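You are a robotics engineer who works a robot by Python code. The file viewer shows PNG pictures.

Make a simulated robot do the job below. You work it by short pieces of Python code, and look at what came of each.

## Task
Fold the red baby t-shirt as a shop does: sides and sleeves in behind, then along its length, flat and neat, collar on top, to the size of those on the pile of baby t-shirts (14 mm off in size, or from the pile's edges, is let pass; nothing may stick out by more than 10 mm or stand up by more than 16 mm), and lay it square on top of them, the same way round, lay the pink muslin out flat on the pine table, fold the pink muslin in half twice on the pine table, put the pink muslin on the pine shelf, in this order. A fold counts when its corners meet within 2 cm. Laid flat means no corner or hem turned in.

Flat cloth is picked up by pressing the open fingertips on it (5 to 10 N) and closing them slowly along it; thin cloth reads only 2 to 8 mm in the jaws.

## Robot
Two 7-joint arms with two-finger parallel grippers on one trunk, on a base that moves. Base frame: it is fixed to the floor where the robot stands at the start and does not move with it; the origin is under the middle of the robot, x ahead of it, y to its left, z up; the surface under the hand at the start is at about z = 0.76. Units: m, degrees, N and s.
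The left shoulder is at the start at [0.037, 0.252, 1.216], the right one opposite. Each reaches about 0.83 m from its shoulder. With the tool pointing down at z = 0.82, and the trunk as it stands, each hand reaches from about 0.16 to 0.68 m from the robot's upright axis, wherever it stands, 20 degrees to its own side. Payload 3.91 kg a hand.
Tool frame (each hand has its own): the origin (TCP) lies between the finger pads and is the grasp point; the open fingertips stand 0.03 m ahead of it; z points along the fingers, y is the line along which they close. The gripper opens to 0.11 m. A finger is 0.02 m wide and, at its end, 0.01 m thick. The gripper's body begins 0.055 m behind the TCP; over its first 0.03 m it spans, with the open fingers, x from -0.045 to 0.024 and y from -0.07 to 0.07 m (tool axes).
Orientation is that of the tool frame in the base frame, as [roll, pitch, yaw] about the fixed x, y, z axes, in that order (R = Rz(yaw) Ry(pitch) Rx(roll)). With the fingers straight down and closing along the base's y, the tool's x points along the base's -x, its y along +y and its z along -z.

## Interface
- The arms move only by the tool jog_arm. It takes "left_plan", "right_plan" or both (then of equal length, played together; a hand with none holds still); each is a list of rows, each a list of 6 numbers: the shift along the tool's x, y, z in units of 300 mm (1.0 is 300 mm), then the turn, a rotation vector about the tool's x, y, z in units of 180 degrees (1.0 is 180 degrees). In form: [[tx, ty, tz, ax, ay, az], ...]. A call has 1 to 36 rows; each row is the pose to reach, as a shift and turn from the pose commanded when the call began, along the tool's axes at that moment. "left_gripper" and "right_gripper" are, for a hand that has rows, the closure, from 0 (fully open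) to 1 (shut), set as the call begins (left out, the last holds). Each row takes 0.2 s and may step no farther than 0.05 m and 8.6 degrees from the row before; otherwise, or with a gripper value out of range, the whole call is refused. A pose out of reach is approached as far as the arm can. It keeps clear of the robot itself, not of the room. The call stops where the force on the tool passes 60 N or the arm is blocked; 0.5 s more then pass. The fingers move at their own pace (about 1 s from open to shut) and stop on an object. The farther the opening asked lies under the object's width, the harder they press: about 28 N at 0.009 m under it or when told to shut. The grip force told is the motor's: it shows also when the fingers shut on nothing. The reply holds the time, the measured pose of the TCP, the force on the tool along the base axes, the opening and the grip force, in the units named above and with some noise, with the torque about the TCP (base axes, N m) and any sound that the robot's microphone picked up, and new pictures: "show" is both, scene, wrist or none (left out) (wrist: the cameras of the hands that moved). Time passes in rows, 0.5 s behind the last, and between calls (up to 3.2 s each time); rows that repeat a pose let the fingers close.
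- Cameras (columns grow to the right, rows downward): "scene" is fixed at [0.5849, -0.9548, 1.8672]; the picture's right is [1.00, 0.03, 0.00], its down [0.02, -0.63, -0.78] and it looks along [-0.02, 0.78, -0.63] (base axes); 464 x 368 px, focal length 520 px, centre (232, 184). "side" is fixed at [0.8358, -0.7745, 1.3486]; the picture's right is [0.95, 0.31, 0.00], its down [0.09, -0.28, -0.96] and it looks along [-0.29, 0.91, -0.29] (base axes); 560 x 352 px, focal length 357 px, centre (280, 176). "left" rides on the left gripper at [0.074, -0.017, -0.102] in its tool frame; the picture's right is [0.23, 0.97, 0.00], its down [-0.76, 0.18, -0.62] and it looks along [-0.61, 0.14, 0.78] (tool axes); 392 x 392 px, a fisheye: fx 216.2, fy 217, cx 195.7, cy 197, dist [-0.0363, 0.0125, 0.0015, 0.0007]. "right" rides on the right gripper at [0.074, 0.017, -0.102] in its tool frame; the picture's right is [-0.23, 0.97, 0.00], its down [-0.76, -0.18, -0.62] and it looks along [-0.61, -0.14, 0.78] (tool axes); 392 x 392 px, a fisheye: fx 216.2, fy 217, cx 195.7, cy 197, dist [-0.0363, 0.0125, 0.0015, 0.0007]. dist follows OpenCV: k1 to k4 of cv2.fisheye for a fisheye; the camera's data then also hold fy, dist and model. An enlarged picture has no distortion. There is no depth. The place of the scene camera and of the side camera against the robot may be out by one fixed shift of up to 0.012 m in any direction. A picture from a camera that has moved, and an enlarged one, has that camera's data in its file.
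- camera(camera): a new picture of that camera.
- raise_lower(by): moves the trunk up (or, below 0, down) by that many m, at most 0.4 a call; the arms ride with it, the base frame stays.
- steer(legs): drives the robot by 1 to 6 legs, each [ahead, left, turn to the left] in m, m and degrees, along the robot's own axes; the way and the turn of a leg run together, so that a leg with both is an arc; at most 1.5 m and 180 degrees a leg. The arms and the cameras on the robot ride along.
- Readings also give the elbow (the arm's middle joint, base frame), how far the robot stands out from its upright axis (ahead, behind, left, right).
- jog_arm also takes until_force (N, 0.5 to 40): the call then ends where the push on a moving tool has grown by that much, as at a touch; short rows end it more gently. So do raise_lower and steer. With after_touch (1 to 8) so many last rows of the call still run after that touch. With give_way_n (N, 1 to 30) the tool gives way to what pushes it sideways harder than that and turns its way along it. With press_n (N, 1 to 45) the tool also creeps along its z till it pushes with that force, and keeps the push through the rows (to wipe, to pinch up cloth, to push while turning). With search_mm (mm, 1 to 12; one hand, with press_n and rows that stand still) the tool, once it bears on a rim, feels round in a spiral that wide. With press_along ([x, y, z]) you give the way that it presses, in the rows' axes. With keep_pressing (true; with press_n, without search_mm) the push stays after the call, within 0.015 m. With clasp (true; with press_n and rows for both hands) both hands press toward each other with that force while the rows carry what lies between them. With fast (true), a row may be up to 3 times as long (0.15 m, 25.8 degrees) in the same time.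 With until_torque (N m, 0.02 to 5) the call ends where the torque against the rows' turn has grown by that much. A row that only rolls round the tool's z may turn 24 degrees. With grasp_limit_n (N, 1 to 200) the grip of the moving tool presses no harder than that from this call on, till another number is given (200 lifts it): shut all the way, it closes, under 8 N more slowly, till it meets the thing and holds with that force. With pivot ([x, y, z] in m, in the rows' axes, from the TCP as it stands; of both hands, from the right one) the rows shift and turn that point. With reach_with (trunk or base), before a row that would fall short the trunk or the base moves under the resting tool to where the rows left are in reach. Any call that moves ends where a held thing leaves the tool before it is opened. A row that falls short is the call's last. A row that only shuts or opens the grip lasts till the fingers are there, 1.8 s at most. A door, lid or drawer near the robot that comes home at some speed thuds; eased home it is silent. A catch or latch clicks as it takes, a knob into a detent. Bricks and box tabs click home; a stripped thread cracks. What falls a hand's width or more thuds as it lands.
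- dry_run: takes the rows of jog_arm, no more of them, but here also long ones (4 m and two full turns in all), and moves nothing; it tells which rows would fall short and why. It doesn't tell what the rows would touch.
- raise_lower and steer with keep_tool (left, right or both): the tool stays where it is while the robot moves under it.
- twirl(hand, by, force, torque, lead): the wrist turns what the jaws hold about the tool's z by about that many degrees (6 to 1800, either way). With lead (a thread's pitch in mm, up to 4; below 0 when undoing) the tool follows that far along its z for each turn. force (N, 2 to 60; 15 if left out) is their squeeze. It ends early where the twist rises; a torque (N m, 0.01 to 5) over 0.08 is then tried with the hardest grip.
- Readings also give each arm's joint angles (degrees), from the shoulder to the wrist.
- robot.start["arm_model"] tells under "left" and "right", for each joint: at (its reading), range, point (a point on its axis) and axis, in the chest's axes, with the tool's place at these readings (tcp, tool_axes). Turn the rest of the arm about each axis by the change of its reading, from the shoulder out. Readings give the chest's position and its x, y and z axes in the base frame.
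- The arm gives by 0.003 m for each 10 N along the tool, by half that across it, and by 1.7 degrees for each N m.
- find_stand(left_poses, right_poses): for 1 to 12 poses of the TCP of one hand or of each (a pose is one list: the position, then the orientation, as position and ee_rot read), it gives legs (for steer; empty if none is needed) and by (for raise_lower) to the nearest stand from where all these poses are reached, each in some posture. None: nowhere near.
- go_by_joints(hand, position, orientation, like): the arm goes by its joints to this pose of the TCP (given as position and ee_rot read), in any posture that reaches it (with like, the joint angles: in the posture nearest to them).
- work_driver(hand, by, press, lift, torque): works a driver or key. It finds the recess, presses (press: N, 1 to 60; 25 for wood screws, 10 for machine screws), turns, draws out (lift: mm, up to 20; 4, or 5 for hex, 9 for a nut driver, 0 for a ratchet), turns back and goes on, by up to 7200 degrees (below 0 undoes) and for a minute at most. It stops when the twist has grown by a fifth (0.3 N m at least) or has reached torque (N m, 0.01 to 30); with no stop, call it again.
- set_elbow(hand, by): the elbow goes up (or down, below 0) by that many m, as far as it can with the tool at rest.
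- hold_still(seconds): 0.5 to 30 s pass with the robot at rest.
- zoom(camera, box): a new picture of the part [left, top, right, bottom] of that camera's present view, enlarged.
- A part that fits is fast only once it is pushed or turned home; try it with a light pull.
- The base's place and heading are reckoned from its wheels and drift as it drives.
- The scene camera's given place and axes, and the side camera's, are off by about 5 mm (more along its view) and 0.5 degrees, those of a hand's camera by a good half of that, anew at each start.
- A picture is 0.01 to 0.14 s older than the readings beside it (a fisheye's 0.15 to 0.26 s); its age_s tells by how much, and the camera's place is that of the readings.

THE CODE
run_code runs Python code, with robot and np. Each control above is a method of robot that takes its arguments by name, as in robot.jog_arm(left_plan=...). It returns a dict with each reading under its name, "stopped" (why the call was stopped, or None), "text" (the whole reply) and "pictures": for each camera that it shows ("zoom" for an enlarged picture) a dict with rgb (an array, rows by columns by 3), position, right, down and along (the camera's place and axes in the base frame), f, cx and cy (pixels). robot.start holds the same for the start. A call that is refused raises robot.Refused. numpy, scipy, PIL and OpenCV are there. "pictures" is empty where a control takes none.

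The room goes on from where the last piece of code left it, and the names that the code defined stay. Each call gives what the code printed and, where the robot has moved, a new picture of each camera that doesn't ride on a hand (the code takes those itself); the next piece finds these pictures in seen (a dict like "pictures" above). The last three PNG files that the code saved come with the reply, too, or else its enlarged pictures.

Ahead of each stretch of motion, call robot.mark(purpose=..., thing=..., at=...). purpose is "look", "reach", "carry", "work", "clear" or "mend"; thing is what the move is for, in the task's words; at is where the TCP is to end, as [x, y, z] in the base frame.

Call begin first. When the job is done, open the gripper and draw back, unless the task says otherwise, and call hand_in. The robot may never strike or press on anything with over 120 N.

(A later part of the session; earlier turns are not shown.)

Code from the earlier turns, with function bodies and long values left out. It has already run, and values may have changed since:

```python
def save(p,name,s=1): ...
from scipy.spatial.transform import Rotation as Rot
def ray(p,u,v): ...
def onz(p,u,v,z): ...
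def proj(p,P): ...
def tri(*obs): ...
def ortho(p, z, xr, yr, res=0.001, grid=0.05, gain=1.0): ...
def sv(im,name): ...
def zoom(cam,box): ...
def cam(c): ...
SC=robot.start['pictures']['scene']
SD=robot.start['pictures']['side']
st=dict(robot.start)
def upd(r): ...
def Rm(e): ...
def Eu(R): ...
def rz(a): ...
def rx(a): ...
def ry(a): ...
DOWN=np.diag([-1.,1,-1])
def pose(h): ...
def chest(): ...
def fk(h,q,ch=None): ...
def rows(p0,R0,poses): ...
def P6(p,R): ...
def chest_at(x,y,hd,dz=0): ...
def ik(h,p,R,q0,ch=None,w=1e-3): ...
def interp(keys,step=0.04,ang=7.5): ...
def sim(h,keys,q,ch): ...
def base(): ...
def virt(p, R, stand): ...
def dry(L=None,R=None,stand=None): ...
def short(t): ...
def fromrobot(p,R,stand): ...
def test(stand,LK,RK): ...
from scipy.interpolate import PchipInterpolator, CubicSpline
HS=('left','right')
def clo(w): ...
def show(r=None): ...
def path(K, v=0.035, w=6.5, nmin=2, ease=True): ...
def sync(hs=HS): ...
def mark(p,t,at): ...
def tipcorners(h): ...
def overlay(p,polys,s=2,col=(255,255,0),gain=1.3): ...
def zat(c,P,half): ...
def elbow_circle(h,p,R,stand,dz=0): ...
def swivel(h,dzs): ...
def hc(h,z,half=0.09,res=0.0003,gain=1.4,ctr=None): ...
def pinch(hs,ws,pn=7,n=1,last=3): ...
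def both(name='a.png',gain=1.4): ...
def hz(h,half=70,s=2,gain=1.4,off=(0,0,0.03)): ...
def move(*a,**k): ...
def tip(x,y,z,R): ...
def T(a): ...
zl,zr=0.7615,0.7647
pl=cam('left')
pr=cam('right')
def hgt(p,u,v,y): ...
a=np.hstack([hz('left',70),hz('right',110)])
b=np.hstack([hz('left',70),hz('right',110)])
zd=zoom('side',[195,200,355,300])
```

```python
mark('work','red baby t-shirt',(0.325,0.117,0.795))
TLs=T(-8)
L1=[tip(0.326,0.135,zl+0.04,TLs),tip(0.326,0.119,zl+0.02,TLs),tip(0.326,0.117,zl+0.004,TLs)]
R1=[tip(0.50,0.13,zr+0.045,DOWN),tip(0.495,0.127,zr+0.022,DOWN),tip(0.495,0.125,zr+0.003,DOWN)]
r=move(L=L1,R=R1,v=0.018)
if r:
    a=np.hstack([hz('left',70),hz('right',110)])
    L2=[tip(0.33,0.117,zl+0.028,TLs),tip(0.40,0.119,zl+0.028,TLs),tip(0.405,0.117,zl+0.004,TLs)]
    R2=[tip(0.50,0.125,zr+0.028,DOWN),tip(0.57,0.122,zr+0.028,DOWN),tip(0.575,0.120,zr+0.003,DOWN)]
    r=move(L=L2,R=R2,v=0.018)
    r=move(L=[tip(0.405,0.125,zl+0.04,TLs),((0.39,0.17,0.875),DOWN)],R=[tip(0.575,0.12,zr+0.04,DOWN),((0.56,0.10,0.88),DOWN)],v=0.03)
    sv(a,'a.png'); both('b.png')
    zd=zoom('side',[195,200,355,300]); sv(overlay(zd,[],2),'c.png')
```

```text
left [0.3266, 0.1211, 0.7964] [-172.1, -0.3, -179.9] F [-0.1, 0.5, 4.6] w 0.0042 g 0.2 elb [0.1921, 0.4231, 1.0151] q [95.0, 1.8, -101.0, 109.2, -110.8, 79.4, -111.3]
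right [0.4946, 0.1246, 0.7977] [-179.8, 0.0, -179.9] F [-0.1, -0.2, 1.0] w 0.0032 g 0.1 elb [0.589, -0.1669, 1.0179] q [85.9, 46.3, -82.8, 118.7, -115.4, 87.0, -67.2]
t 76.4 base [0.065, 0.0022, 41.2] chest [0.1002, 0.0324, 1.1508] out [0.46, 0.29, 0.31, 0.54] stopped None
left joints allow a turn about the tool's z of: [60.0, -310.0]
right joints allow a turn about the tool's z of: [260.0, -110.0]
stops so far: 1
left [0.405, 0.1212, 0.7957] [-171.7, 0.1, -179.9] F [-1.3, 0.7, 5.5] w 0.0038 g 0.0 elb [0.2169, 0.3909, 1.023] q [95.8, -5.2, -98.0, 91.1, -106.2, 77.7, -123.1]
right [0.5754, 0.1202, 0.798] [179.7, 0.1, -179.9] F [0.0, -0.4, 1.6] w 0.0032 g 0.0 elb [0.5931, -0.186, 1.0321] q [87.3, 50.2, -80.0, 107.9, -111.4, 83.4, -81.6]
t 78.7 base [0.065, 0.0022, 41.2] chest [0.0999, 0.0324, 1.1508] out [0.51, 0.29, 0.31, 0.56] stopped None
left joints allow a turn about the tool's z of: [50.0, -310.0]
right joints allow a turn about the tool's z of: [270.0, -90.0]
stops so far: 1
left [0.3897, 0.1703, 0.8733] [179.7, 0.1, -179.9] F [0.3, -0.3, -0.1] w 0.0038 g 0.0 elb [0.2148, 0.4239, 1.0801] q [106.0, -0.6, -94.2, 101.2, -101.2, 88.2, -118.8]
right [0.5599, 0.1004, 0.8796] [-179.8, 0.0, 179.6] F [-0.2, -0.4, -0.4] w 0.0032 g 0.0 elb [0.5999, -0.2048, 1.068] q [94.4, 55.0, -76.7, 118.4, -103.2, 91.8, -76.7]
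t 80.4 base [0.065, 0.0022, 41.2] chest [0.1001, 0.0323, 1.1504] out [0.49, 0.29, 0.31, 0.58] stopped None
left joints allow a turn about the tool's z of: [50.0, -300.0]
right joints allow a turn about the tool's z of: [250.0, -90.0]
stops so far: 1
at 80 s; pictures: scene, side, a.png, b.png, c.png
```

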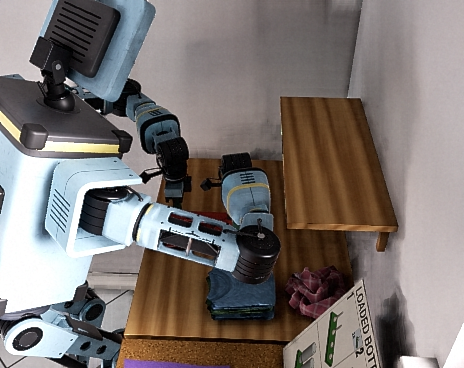

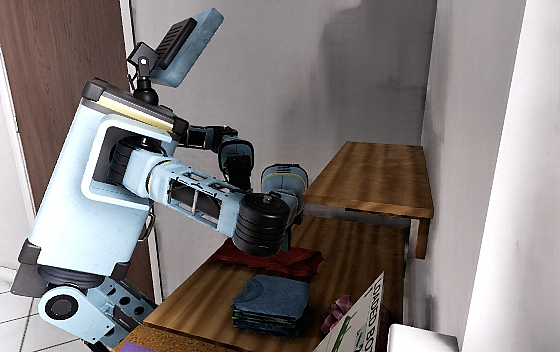

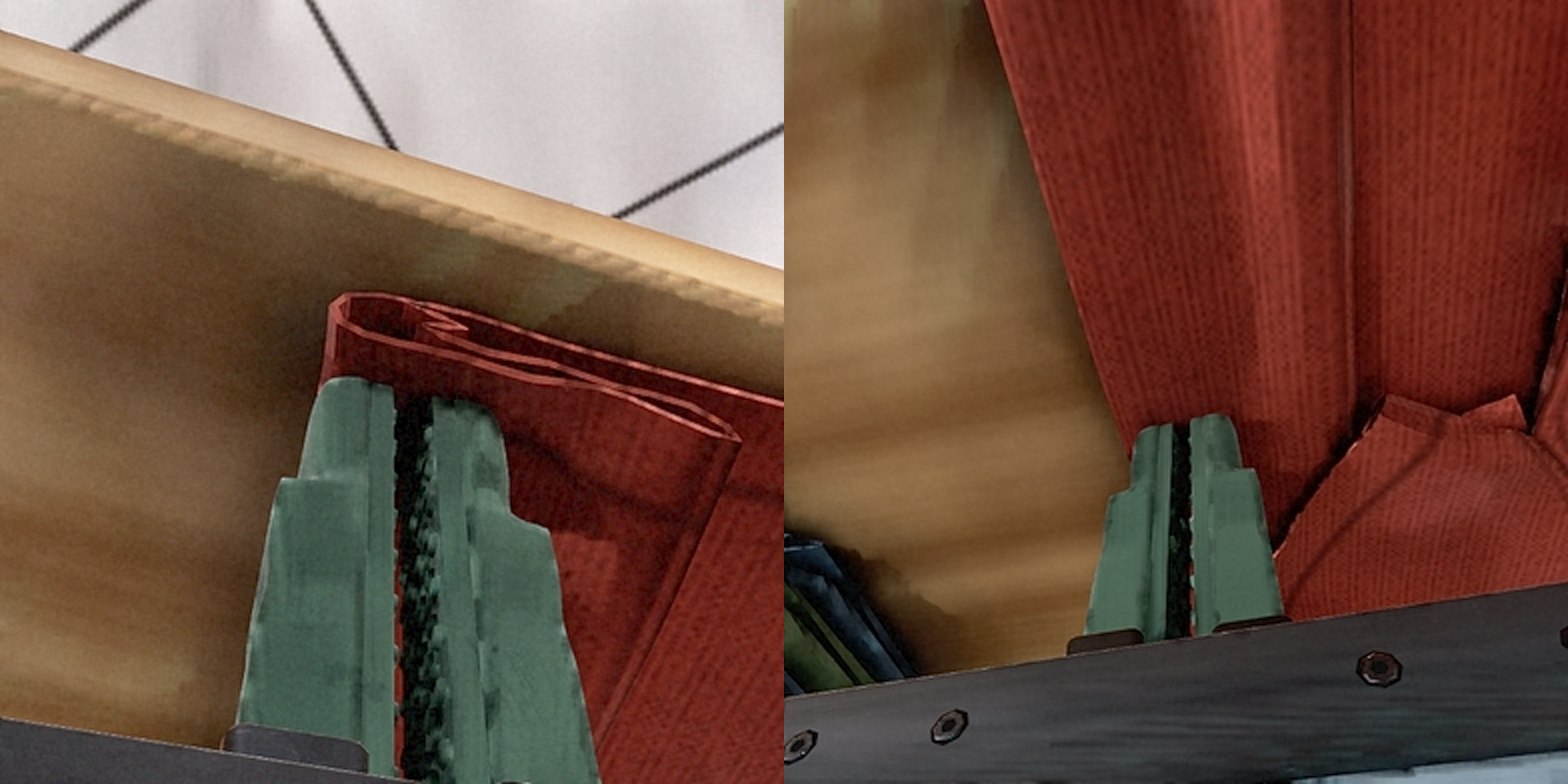

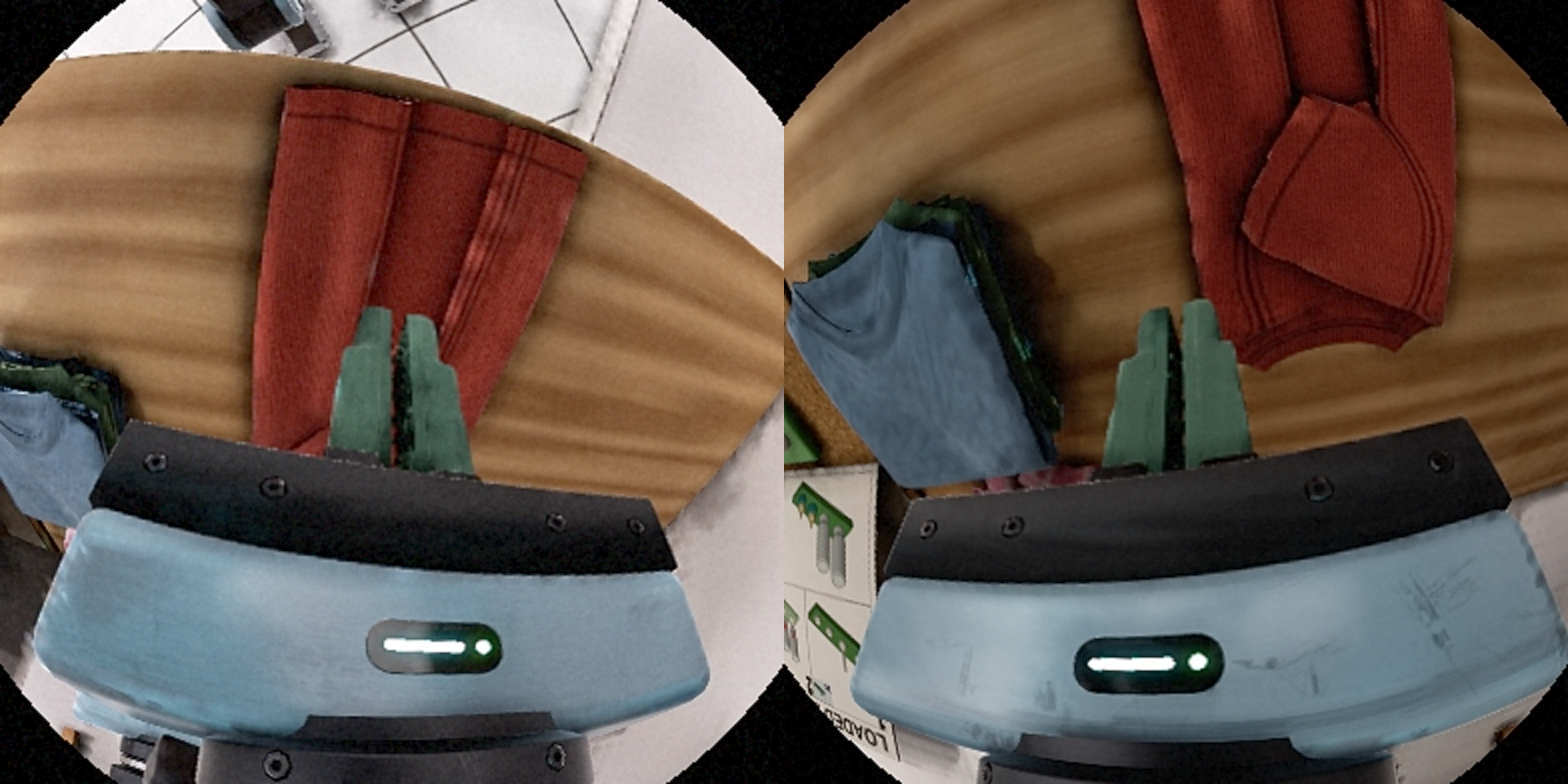

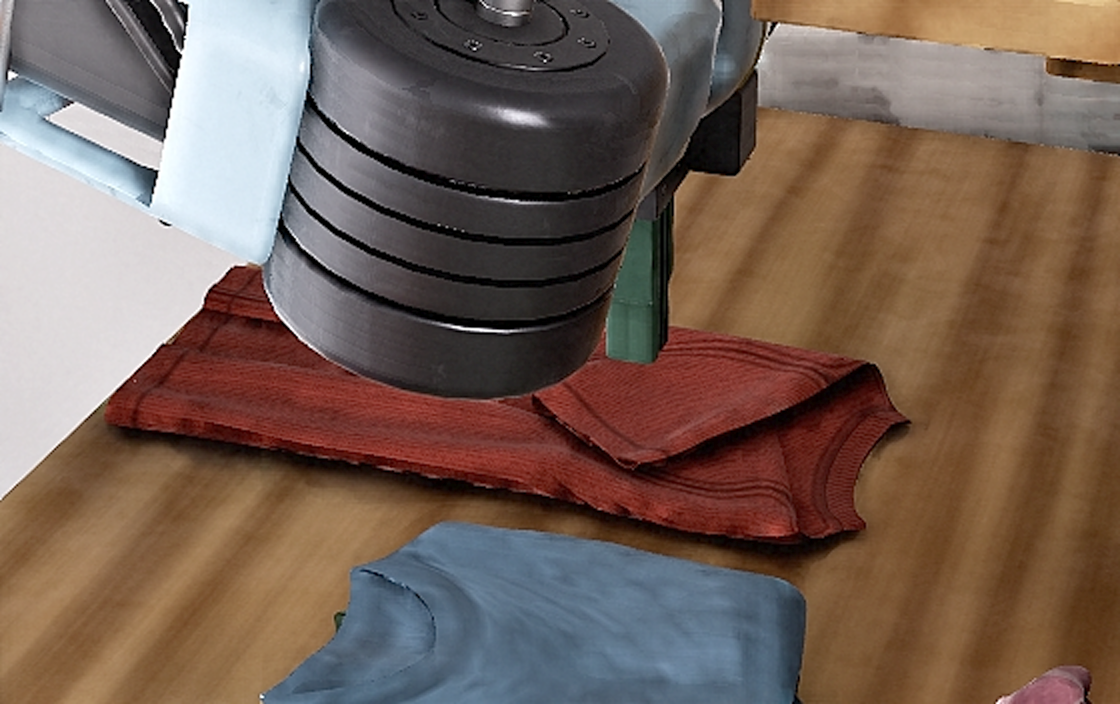

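```python
YL=rz(-90)@DOWN; YR=rz(90)@DOWN
def spinkeys(h,p0,a0,p1,a1,n=3):
    return [(np.array(p0)+(np.array(p1)-np.array(p0))*i/n,rz(a0+(a1-a0)*i/n)@DOWN) for i in range(1,n+1)]
def after(h,stand):
    b,hd=base(); p,R=pose(h); M=rz(stand[2]-hd)
    return np.array([stand[0],stand[1],0])+M@(p-b),stand[2]-hd
def seq(stand,yl=0.244,yr=0.115):
    pl_,a=after('left',stand); pr_,_=after('right',stand)
    L=[((0.40,0.17,0.88),rz(a+20)@DOWN)]+spinkeys('left',(0.40,0.17,0.88),a+20,(0.36,yl,0.87),270)+[((0.315,yl,0.793),YL),((0.47,yl,0.94),YL),((0.615,yl,0.81),YL),((0.485,yl,0.80),YL),((0.46,yl,1.0),YL)]
    R=[((0.48,-0.10,0.88),rz(a-20)@DOWN)]+spinkeys('right',(0.48,-0.10,0.88),a-20,(0.37,0.0,0.87),-270)+[((0.315,yr,0.797),YR),((0.47,yr,0.94),YR),((0.615,yr,0.81),YR),((0.485,yr,0.80),YR),((0.46,yr,1.0),YR)]
    return L,R
for stand in [(0.04,-0.03,20),(0.04,-0.02,15),(0.03,-0.02,22),(0.05,0.0,24)]:
    L,R=seq(stand); print(stand,short(dry(L,R,stand)))
print(tri((SC,362,280),(SD,384,270)), onz(SC,283,348,0.76))
```

```text
(0.04, -0.03, 20) left: row 3, 4, 5, 6, 7, 8, 9 (row 3: joint 7 at its end (1 is at the shoulder); short by 0.012 m and 120.0 degrees; another posture of the arm reaches the last pose) || right: row 7, 8 (row 7: joint 7 at its end (1 is at the shoulder); short by 0.146 m and 0.0 degrees; the last pose is in reach with the trunk moved by -0.1 m)
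(0.04, -0.02, 15) left: row 3, 4, 5, 6, 7, 8, 9 (row 3: joint 7 at its end (1 is at the shoulder); short by 0.012 m and 116.0 degrees; another posture of the arm reaches the last pose) || right: row 7, 8 (row 7: joint 7 at its end (1 is at the shoulder); short by 0.172 m and 0.0 degrees; the last pose is in reach with the trunk moved by -0.15 m)
(0.03, -0.02, 22) left: row 3, 4, 5, 6, 7, 8, 9 (row 3: joint 7 at its end (1 is at the shoulder); short by 0.012 m and 120.0 degrees; another posture of the arm reaches the last pose) || right: row 7, 8 (row 7: joint 7 at its end (1 is at the shoulder); short by 0.146 m and 0.0 degrees; the last pose is in reach with the trunk moved by -0.05 m)
(0.05, 0.0, 24) left: row 3, 4, 5, 6, 7, 8, 9 (row 3: joint 7 at its end (1 is at the shoulder); short by 0.012 m and 115.0 degrees; another posture of the arm reaches the last pose) || right: row 7, 8 (row 7: joint 7 at its end (1 is at the shoulder); short by 0.107 m and 0.0 degrees; the last pose is in reach with the trunk moved by -0.1 m)
(array([ 0.83838229, -0.21980202,  1.01974972]), [0.0014673604309153126, 0.0014673604309154513]) [ 0.68664709 -0.21752081  0.76      ]
at 80 s; pictures: scene, side
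```

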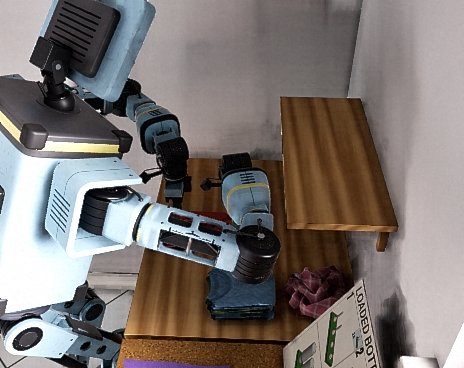

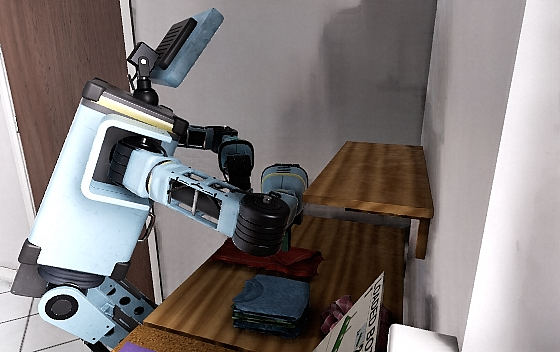

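```python
def rows(p0,R0,poses):
    out=[]; prev=np.zeros(3)
    for p,R in poses:
        rv=Rot.from_matrix(R0.T@R).as_rotvec(); n=np.linalg.norm(rv)
        if n>1e-6:
            alt=rv*(1-2*np.pi/n)
            if np.linalg.norm(alt-prev)<np.linalg.norm(rv-prev): rv=alt
        prev=rv
        out.append(list(R0.T@(np.array(p)-p0)/0.3)+list(rv/np.pi))
    return [[float(x) for x in r] for r in out]
def seq(stand,a,b,yl=0.244,yr=0.115):
    A=rx(-a)@YL; B=rx(b)@YL
    an=stand[2]-base()[1]
    L=[((0.40,0.17,0.88),rz(an+20)@DOWN)]+spinkeys('left',(0.40,0.17,0.88),an+20,(0.36,yl,0.87),270)+[tip(0.315,yl,0.763,A),tip(0.47,yl,0.91,A),tip(0.615,yl,0.78,A),tip(0.485,yl,0.77,A),tip(0.46,yl,0.97,A)]
    R=[((0.48,-0.10,0.88),rz(an-20)@DOWN)]+spinkeys('right',(0.48,-0.10,0.88),an-20,(0.37,0.0,0.87),-90)+[tip(0.315,yr,0.767,B),tip(0.47,yr,0.91,B),tip(0.615,yr,0.78,B),tip(0.485,yr,0.77,B),tip(0.46,yr,0.97,B)]
    return L,R
print((rx(-10)@YL)[:,2],YL[:,0])
for a,b in [(0,0),(4,4),(7,7),(10,10),(14,14)]:
    stand=(0.04,-0.03,20); L,R=seq(stand,a,b); print(a,b,short(dry(L,R,stand)))
```

```text
[ 0.         -0.17364818 -0.98480775] [-2.22044605e-16  1.00000000e+00  0.00000000e+00]
0 0 every row is in reach
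4 4 every row is in reach
7 7 every row is in reach
10 10 every row is in reach
14 14 every row is in reach
at 80 s; pictures: scene, side
```

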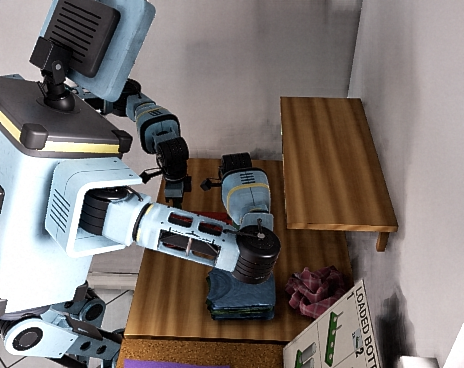

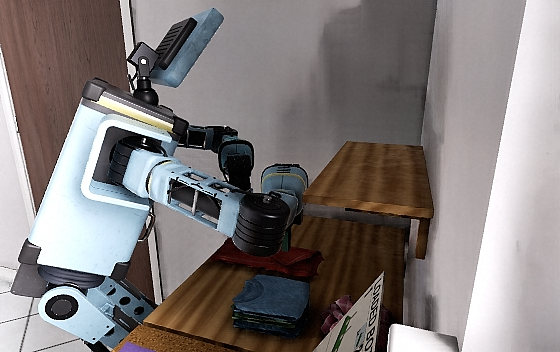

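```python
for yr in (0.135,0.155,0.18,0.22):
    L,R=seq(stand,0,0,yr=yr); print(yr,short(dry(L,R,stand))[:300])
p,R=pose('right')
zz=zat('scene',p+R@np.array([0.04,0,-0.11]),42)
lines=[np.array([p+R@np.array([x,0.017,z]) for z in (-0.055,-0.102,-0.16)])+np.array([0.004,0.007,-0.008]) for x in (0.074,0.10,0.12)]
p2,R2=pose('left')
z2_=zat('scene',p2+R2@np.array([0.02,0,-0.11]),42)
lines2=[np.array([p2+R2@np.array([x,-0.017,z]) for z in (-0.055,-0.102,-0.16)])+np.array([0.0,0.010,-0.006]) for x in (-0.045,0.074,0.10,0.12)]
sv(np.hstack([overlay(zz,lines,1.7),overlay(z2_,lines2,1.7)]),'a.png')
```

```text
0.135 every row is in reach
0.155 left: row 5, 7, 8, 9 (row 5: the arm would meet the other arm; short by 0.014 m and 0.0 degrees; another posture of the arm reaches the last pose) || right: row 5, 6, 7 (row 5: the arm would meet the other arm; short by 0.02 m and 0.0 degrees; the last pose is in reach with the trunk moved by -0.1 m
0.18 left: row 5, 7, 8 (row 5: the arm would meet the other arm; short by 0.027 m and 0.0 degrees; another posture of the arm reaches the last pose) || right: row 5, 6, 7 (row 5: the arm would meet the other arm; short by 0.014 m and 0.0 degrees; the last pose is in reach with the trunk moved by -0.05 m)
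0.22 left: row 5 (row 5: the arm would meet the other arm; short by 0.036 m and 0.0 degrees; another posture of the arm reaches the last pose) || right: row 5, 7 (row 5: the arm would meet the other arm; short by 0.089 m and 0.0 degrees; the last pose is in reach with the trunk moved by -0.05 m)
at 80 s; pictures: scene, side, a.png
```

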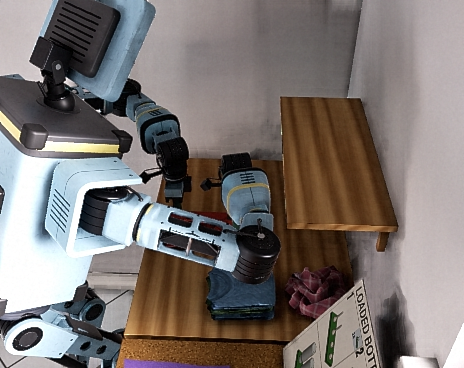

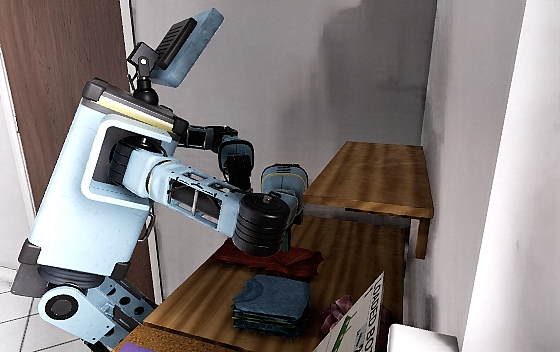

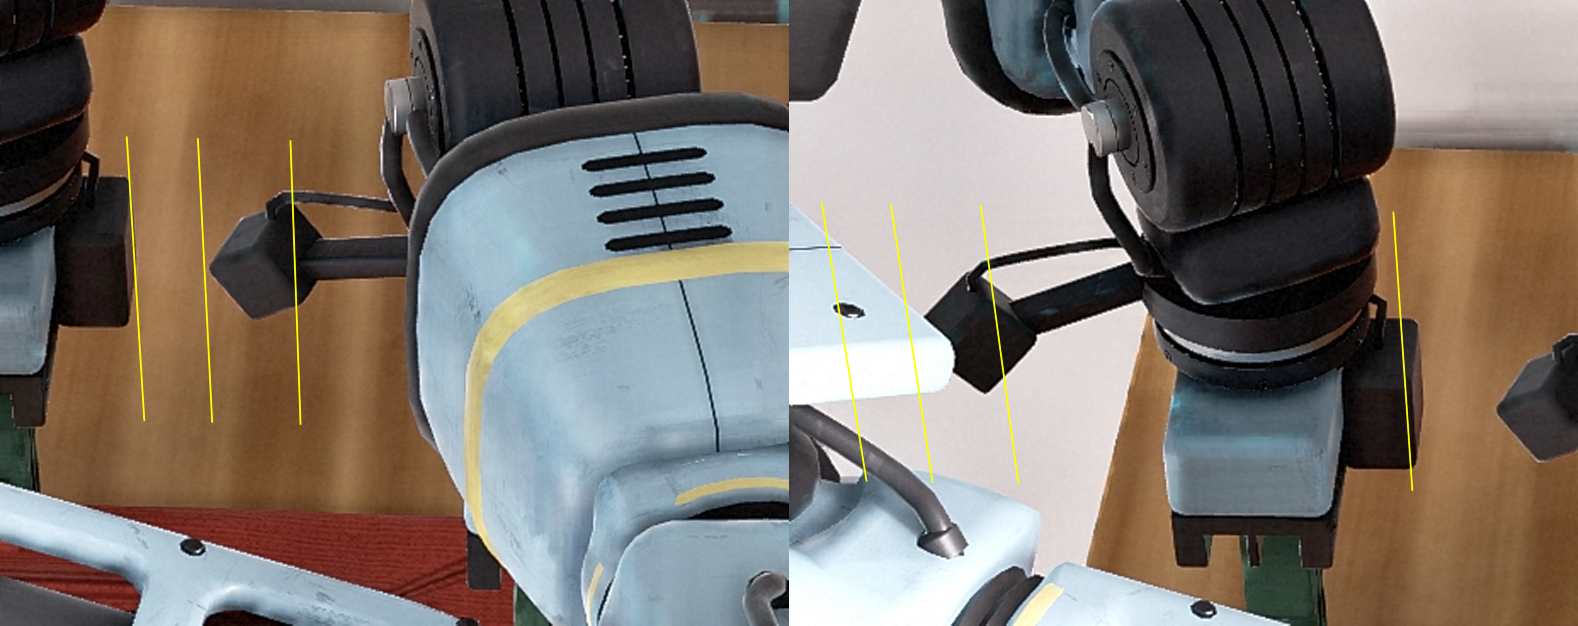

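```python
def leg_to(x,y,hd):
    b,h0=base(); th=hd-h0; d=rz(-h0-th/2)@(np.array([x,y,0])-b); s=np.sinc(th/360)
    return [float(d[0]/s),float(d[1]/s),float(th)]
mark('reach','red baby t-shirt',(0.315,0.244,0.795))
r=upd(robot.steer(legs=[leg_to(0.035,-0.025,20)])); sync(); show(r)
zs=zoom('scene',[140,180,290,270]); zd=zoom('side',[195,210,355,300])
sv(np.vstack([ortho(zs,0.757,(0.28,0.68),(0.08,0.32),0.0004,0.02,gain=1.5),ortho(zd,0.757,(0.28,0.68),(0.08,0.32),0.0004,0.02,gain=1.3)]),'a.png')
```

```text
left [0.3992, 0.0164, 0.8728] [179.8, 0.1, 159.0] F [0.1, 0.3, 0.3] w 0.0038 g 0.0 elb [0.3281, 0.3148, 1.0789] q [105.9, -0.7, -94.2, 101.1, -101.2, 88.2, -118.9]
right [0.5329, -0.1099, 0.8794] [-179.8, 0.0, 158.6] F [-0.2, -0.1, 0.1] w 0.0032 g 0.1 elb [0.4608, -0.4091, 1.068] q [94.4, 55.0, -76.6, 118.4, -103.2, 91.8, -76.7]
t 82.1 base [0.0401, -0.0201, 19.9] chest [0.0798, -0.0079, 1.1503] out [0.49, 0.29, 0.31, 0.58] stopped None
stops so far: 1
at 82 s; pictures: scene, side, a.png
```

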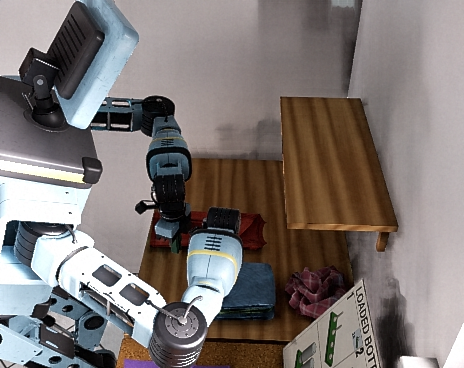

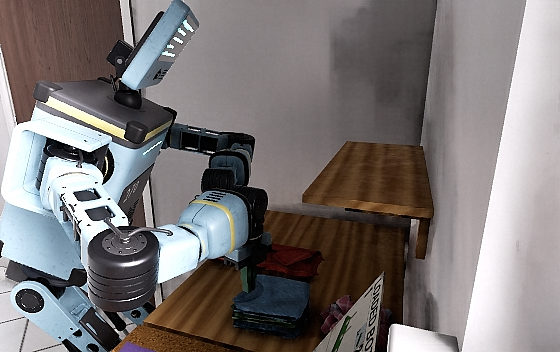

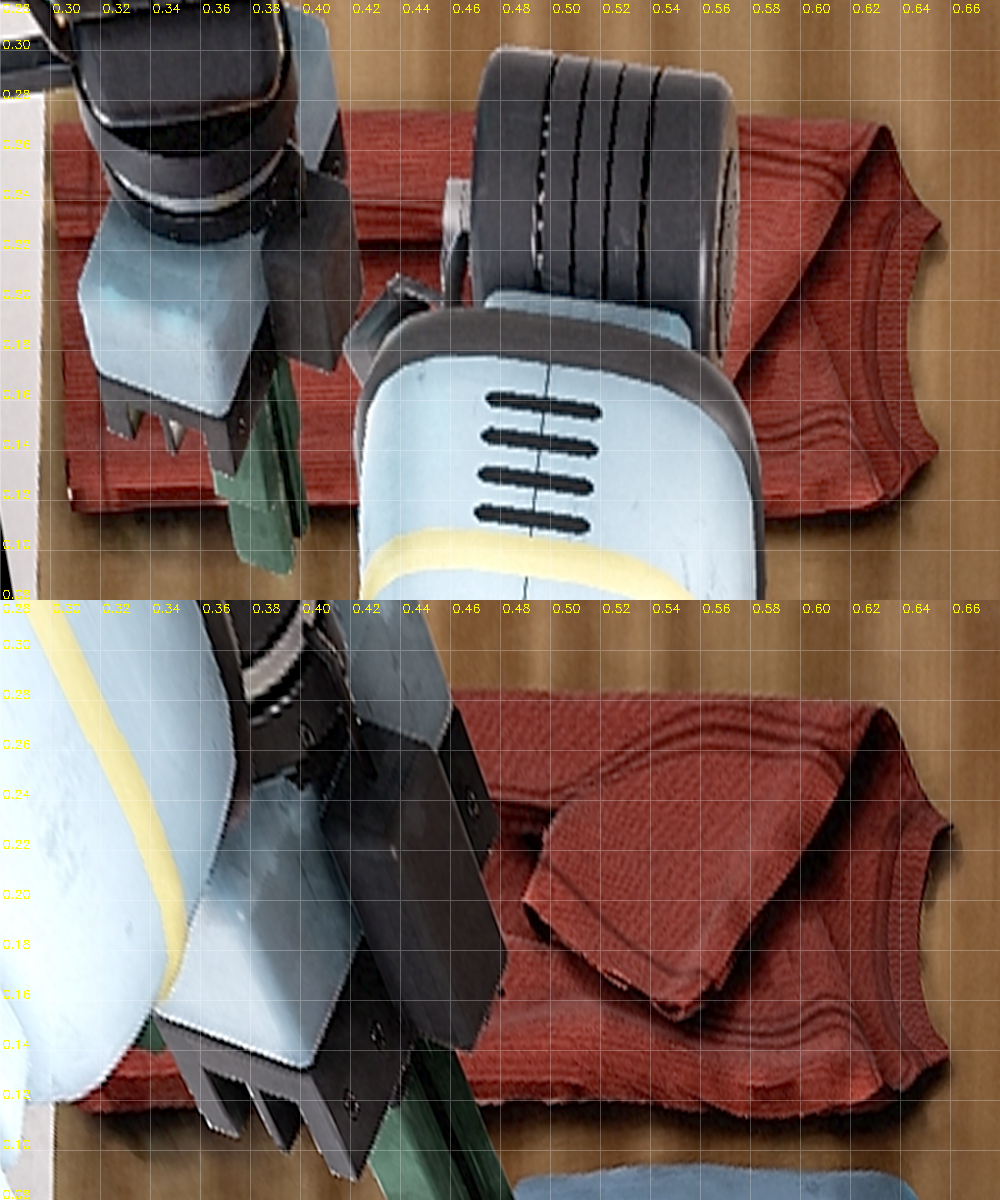

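```python
r=upd(robot.raise_lower(by=0.075)); sync(); print(st['chest position'],st['left_position'],st['right_position'])
A=rx(-5)@YL; B=rx(9)@YL
# path with unwrapped turns
def path(K,v=0.035,w=6.5,nmin=2,ease=True):
    hs=list(K); n=len(K[hs[0]]); d=[0.]
    for i in range(1,n):
        d.append(d[-1]+max(1e-3,max(max(np.linalg.norm(np.array(K[h][i][0])-np.array(K[h][i-1][0]))/v,np.degrees(Rot.from_matrix(K[h][i][1]@K[h][i-1][1].T).magnitude())/w) for h in hs)))
    d=np.array(d); N=max(nmin,int(np.ceil(d[-1]+(2 if ease else 0))))
    from scipy.spatial.transform import Slerp
    while True:
        sp=np.ones(N)
        if ease and N>=4: sp[0]=sp[-1]=0.35; sp[1]=sp[-2]=0.75
        s=np.cumsum(sp)/sp.sum()*d[-1]; s[-1]=d[-1]; s=np.minimum(s,d[-1]); out={}; ok=True
        for h in hs:
            P=PchipInterpolator(d,np.array([k[0] for k in K[h]],float))(s)
            RR=Slerp(d,Rot.from_matrix(np.array([k[1] for k in K[h]])))(s).as_matrix()
            out[h]=[(P[i],RR[i]) for i in range(N)]
            q=[K[h][0]]+out[h]
            for a,b in zip(q[:-1],q[1:]):
                if np.linalg.norm(np.array(a[0])-b[0])>0.049 or np.degrees(Rot.from_matrix(a[1]@b[1].T).magnitude())>8.5: ok=False
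        if ok: return out
        N+=1
L=[((0.40,0.13,0.94),rz(50)@DOWN),((0.39,0.20,0.92),rz(125)@DOWN),((0.36,0.235,0.88),rz(200)@DOWN),tip(0.325,0.244,0.80,A)]
R=[((0.50,-0.10,0.945),rz(-38)@DOWN),((0.44,-0.06,0.93),rz(-55)@DOWN),((0.37,0.0,0.89),rz(-72)@DOWN),tip(0.325,0.108,0.805,B)]
r=move(L=L,R=R,v=0.04,w=8.4,gl=0.032,gr=0.032,ease=False)
if r:
    sv(np.hstack([hc('left',0.764,0.08,0.00025),hc('right',0.768,0.08,0.00025,gain=1.6)]),'a.png'); both('b.png')
```

```text
[0.0493, -0.0198, 1.2309] [0.3996, 0.015, 0.9465] [0.5331, -0.1106, 0.9526]
left [0.3243, 0.2476, 0.831] [179.9, 5.3, 90.0] F [-0.2, 0.2, 0.5] w 0.0318 g 0.0 elb [0.108, 0.4831, 1.0579] q [65.6, 41.7, -79.7, 113.3, -120.1, 81.9, 139.6]
right [0.3244, 0.1035, 0.8364] [180.0, -8.7, 90.0] F [-0.3, 0.0, -0.2] w 0.0322 g 0.1 elb [0.389, -0.225, 0.9901] q [58.6, 15.1, -79.5, 109.7, -136.4, 91.9, 15.9]
t 91.0 base [0.0399, -0.0202, 19.9] chest [0.0487, -0.0194, 1.2308] out [0.43, 0.28, 0.52, 0.37] stopped None
left joints allow a turn about the tool's z of: [330.0, -70.0]
right joints allow a turn about the tool's z of: [180.0, -230.0]
stops so far: 1
at 91 s; pictures: scene, side, a.png, b.png
```

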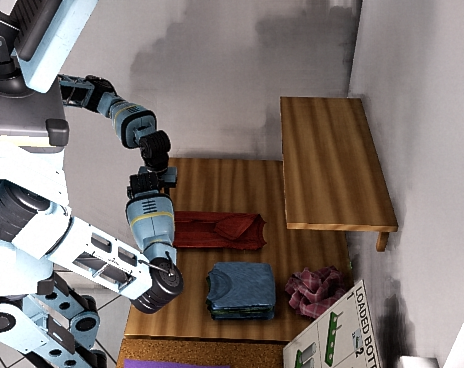

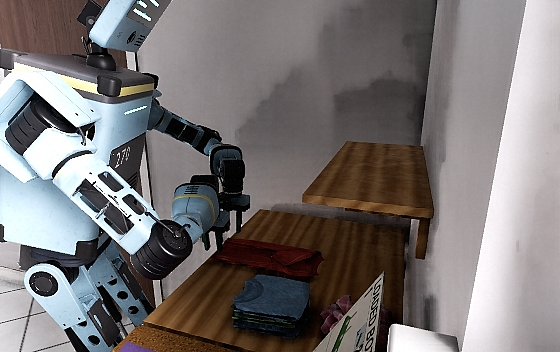

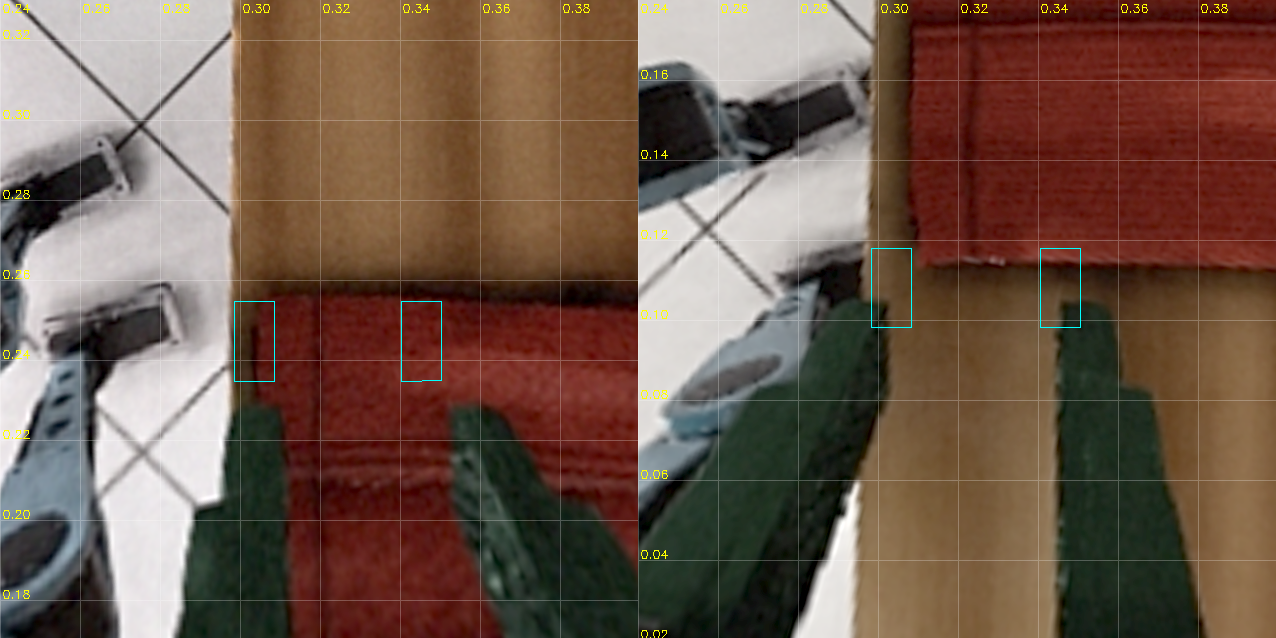

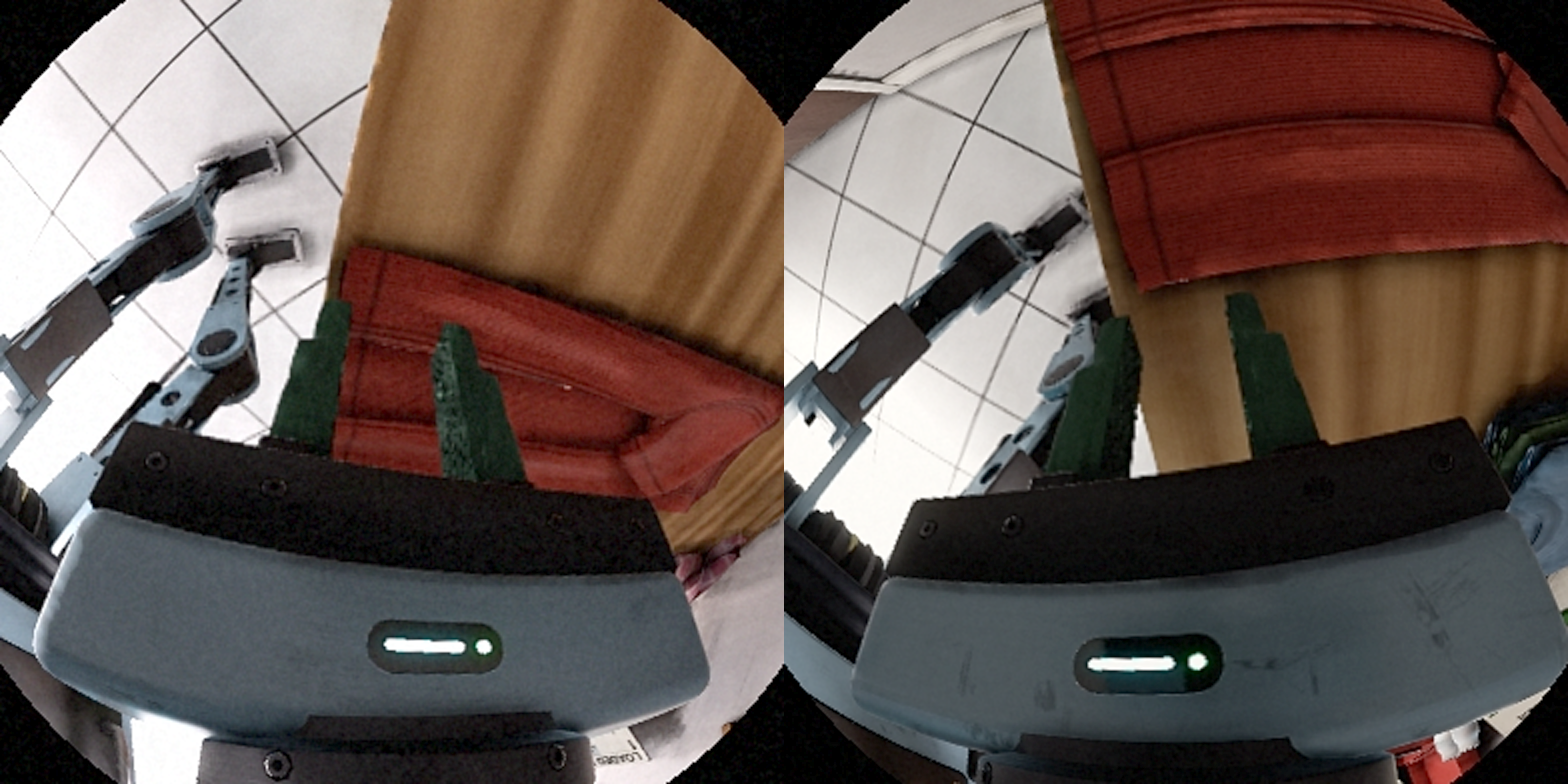

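```python
print(ry(-3)@np.array([0,0,-1]))
A3=ry(-3)@A; B3=ry(-3)@B
r=move(L=[tip(0.317,0.245,0.782,A3),tip(0.3165,0.245,0.769,A3)],R=[tip(0.321,0.125,0.786,B3),tip(0.321,0.126,0.773,B3)],v=0.012,hold=6,press_n=7,ease=False,quiet=True,gl=0.031,gr=0.031)
print(st['left_position'],st['left_contact_force'],st['right_position'],st['right_contact_force'],st['left_elbow'],st['stopped'])
sv(np.hstack([hz('left',70),hz('right',70,gain=1.6)]),'a.png')
sv(overlay(zoom('side',[190,205,280,285]),[],2),'b.png')
```

```text
[ 0.05233596  0.         -0.99862953]
[0.3157, 0.2461, 0.7912] [-1.0, 0.7, 5.8] [0.3189, 0.1228, 0.7947] [-1.1, -1.7, 8.2] [0.094, 0.4781, 1.041] None
at 93 s; pictures: scene, side, a.png, b.png
```

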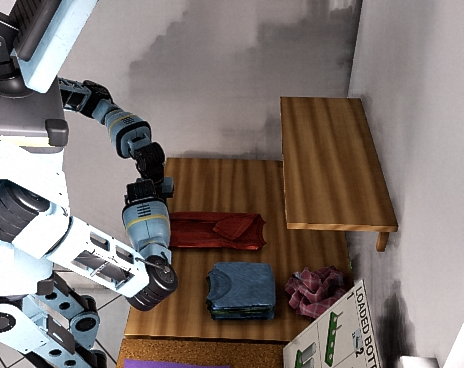

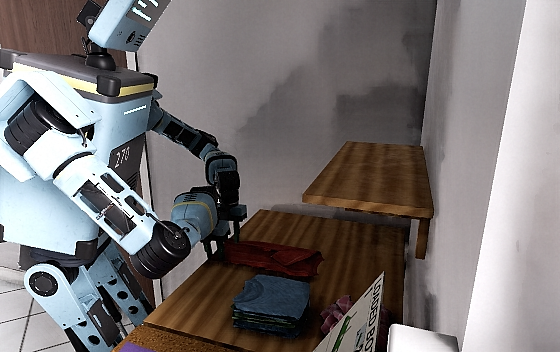

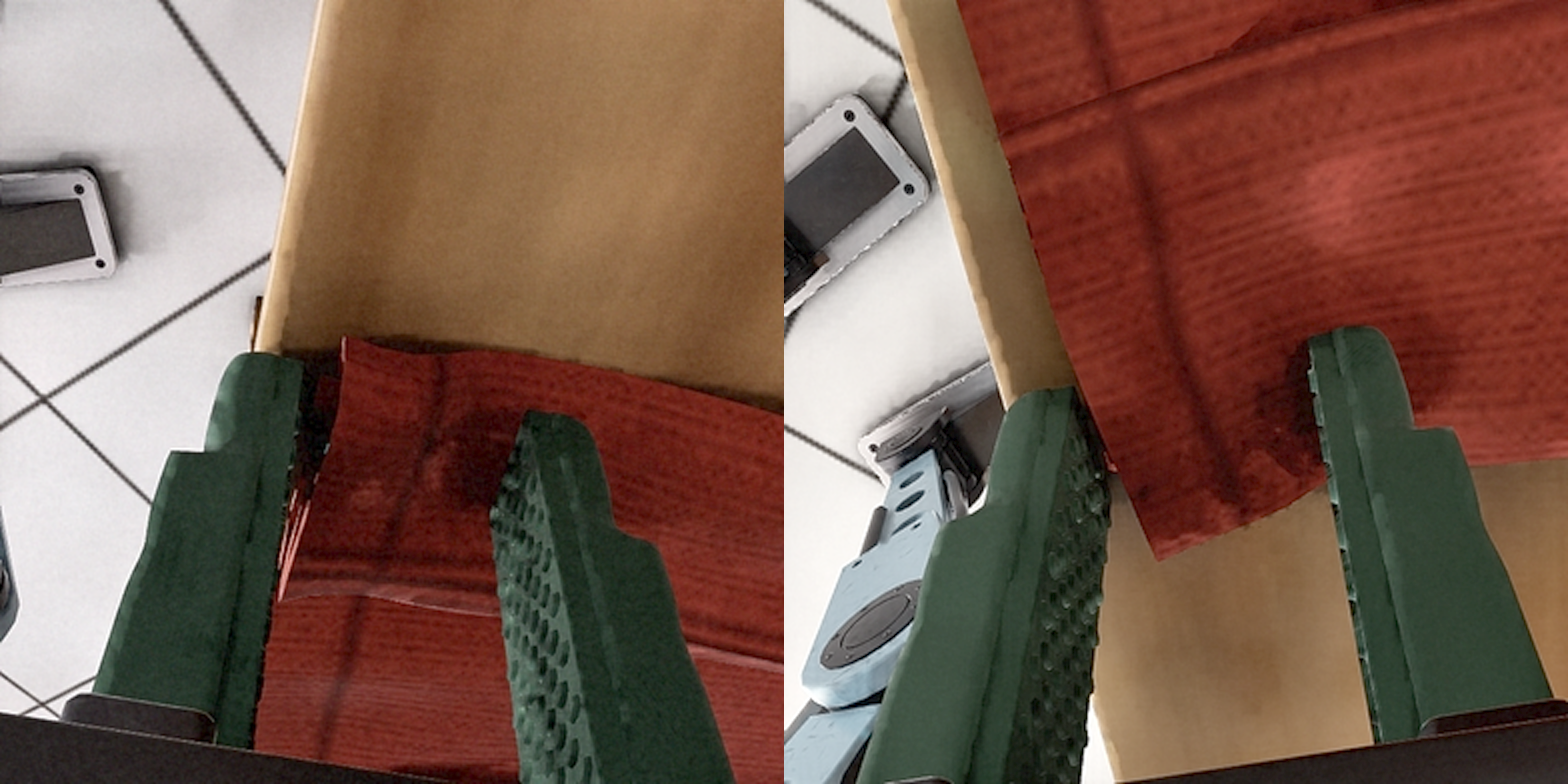

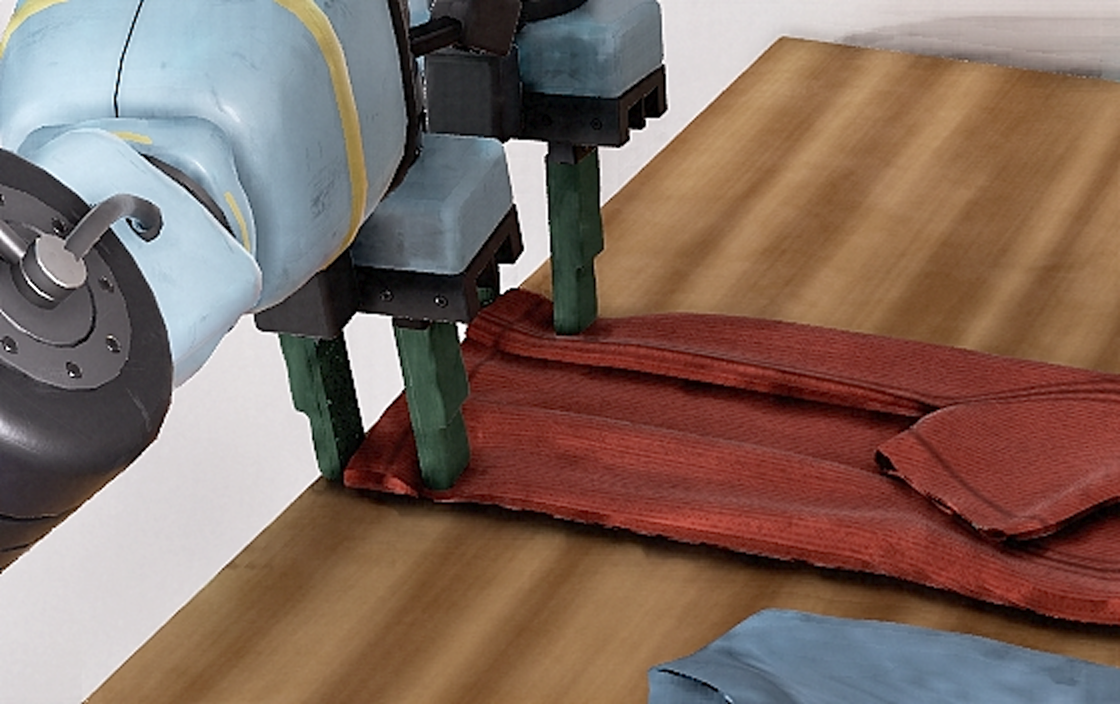

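```python
mark('work','red baby t-shirt',pose('left')[0])
pinch(HS,[0.018,0.0],last=1)
sv(np.hstack([hz('left',60),hz('right',60,gain=1.6)]),'a.png')
sv(overlay(zoom('side',[190,205,280,285]),[],2),'b.png')
zs=zoom('scene',[140,180,290,270]); zd=zoom('side',[195,210,355,300])
sv(np.vstack([ortho(zs,0.757,(0.28,0.68),(0.08,0.32),0.0004,0.02,gain=1.5),ortho(zd,0.757,(0.28,0.68),(0.08,0.32),0.0004,0.02,gain=1.3)]),'c.png')
```

```text
0.018 [(0.7915, [1.8, 0.4, 7.3], 0.0171, 1.4), (0.7951, [1.2, 0.1, 7.3], 0.0185, 1.3)] 93.8 None
0.0 [(0.792, [-0.3, 0.4, 6.4], 0.0046, 27.8), (0.7956, [0.1, 0.2, 7.1], 0.0077, 19.8)] 95.2 None
at 95 s; pictures: scene, side, a.png, b.png, c.png
```

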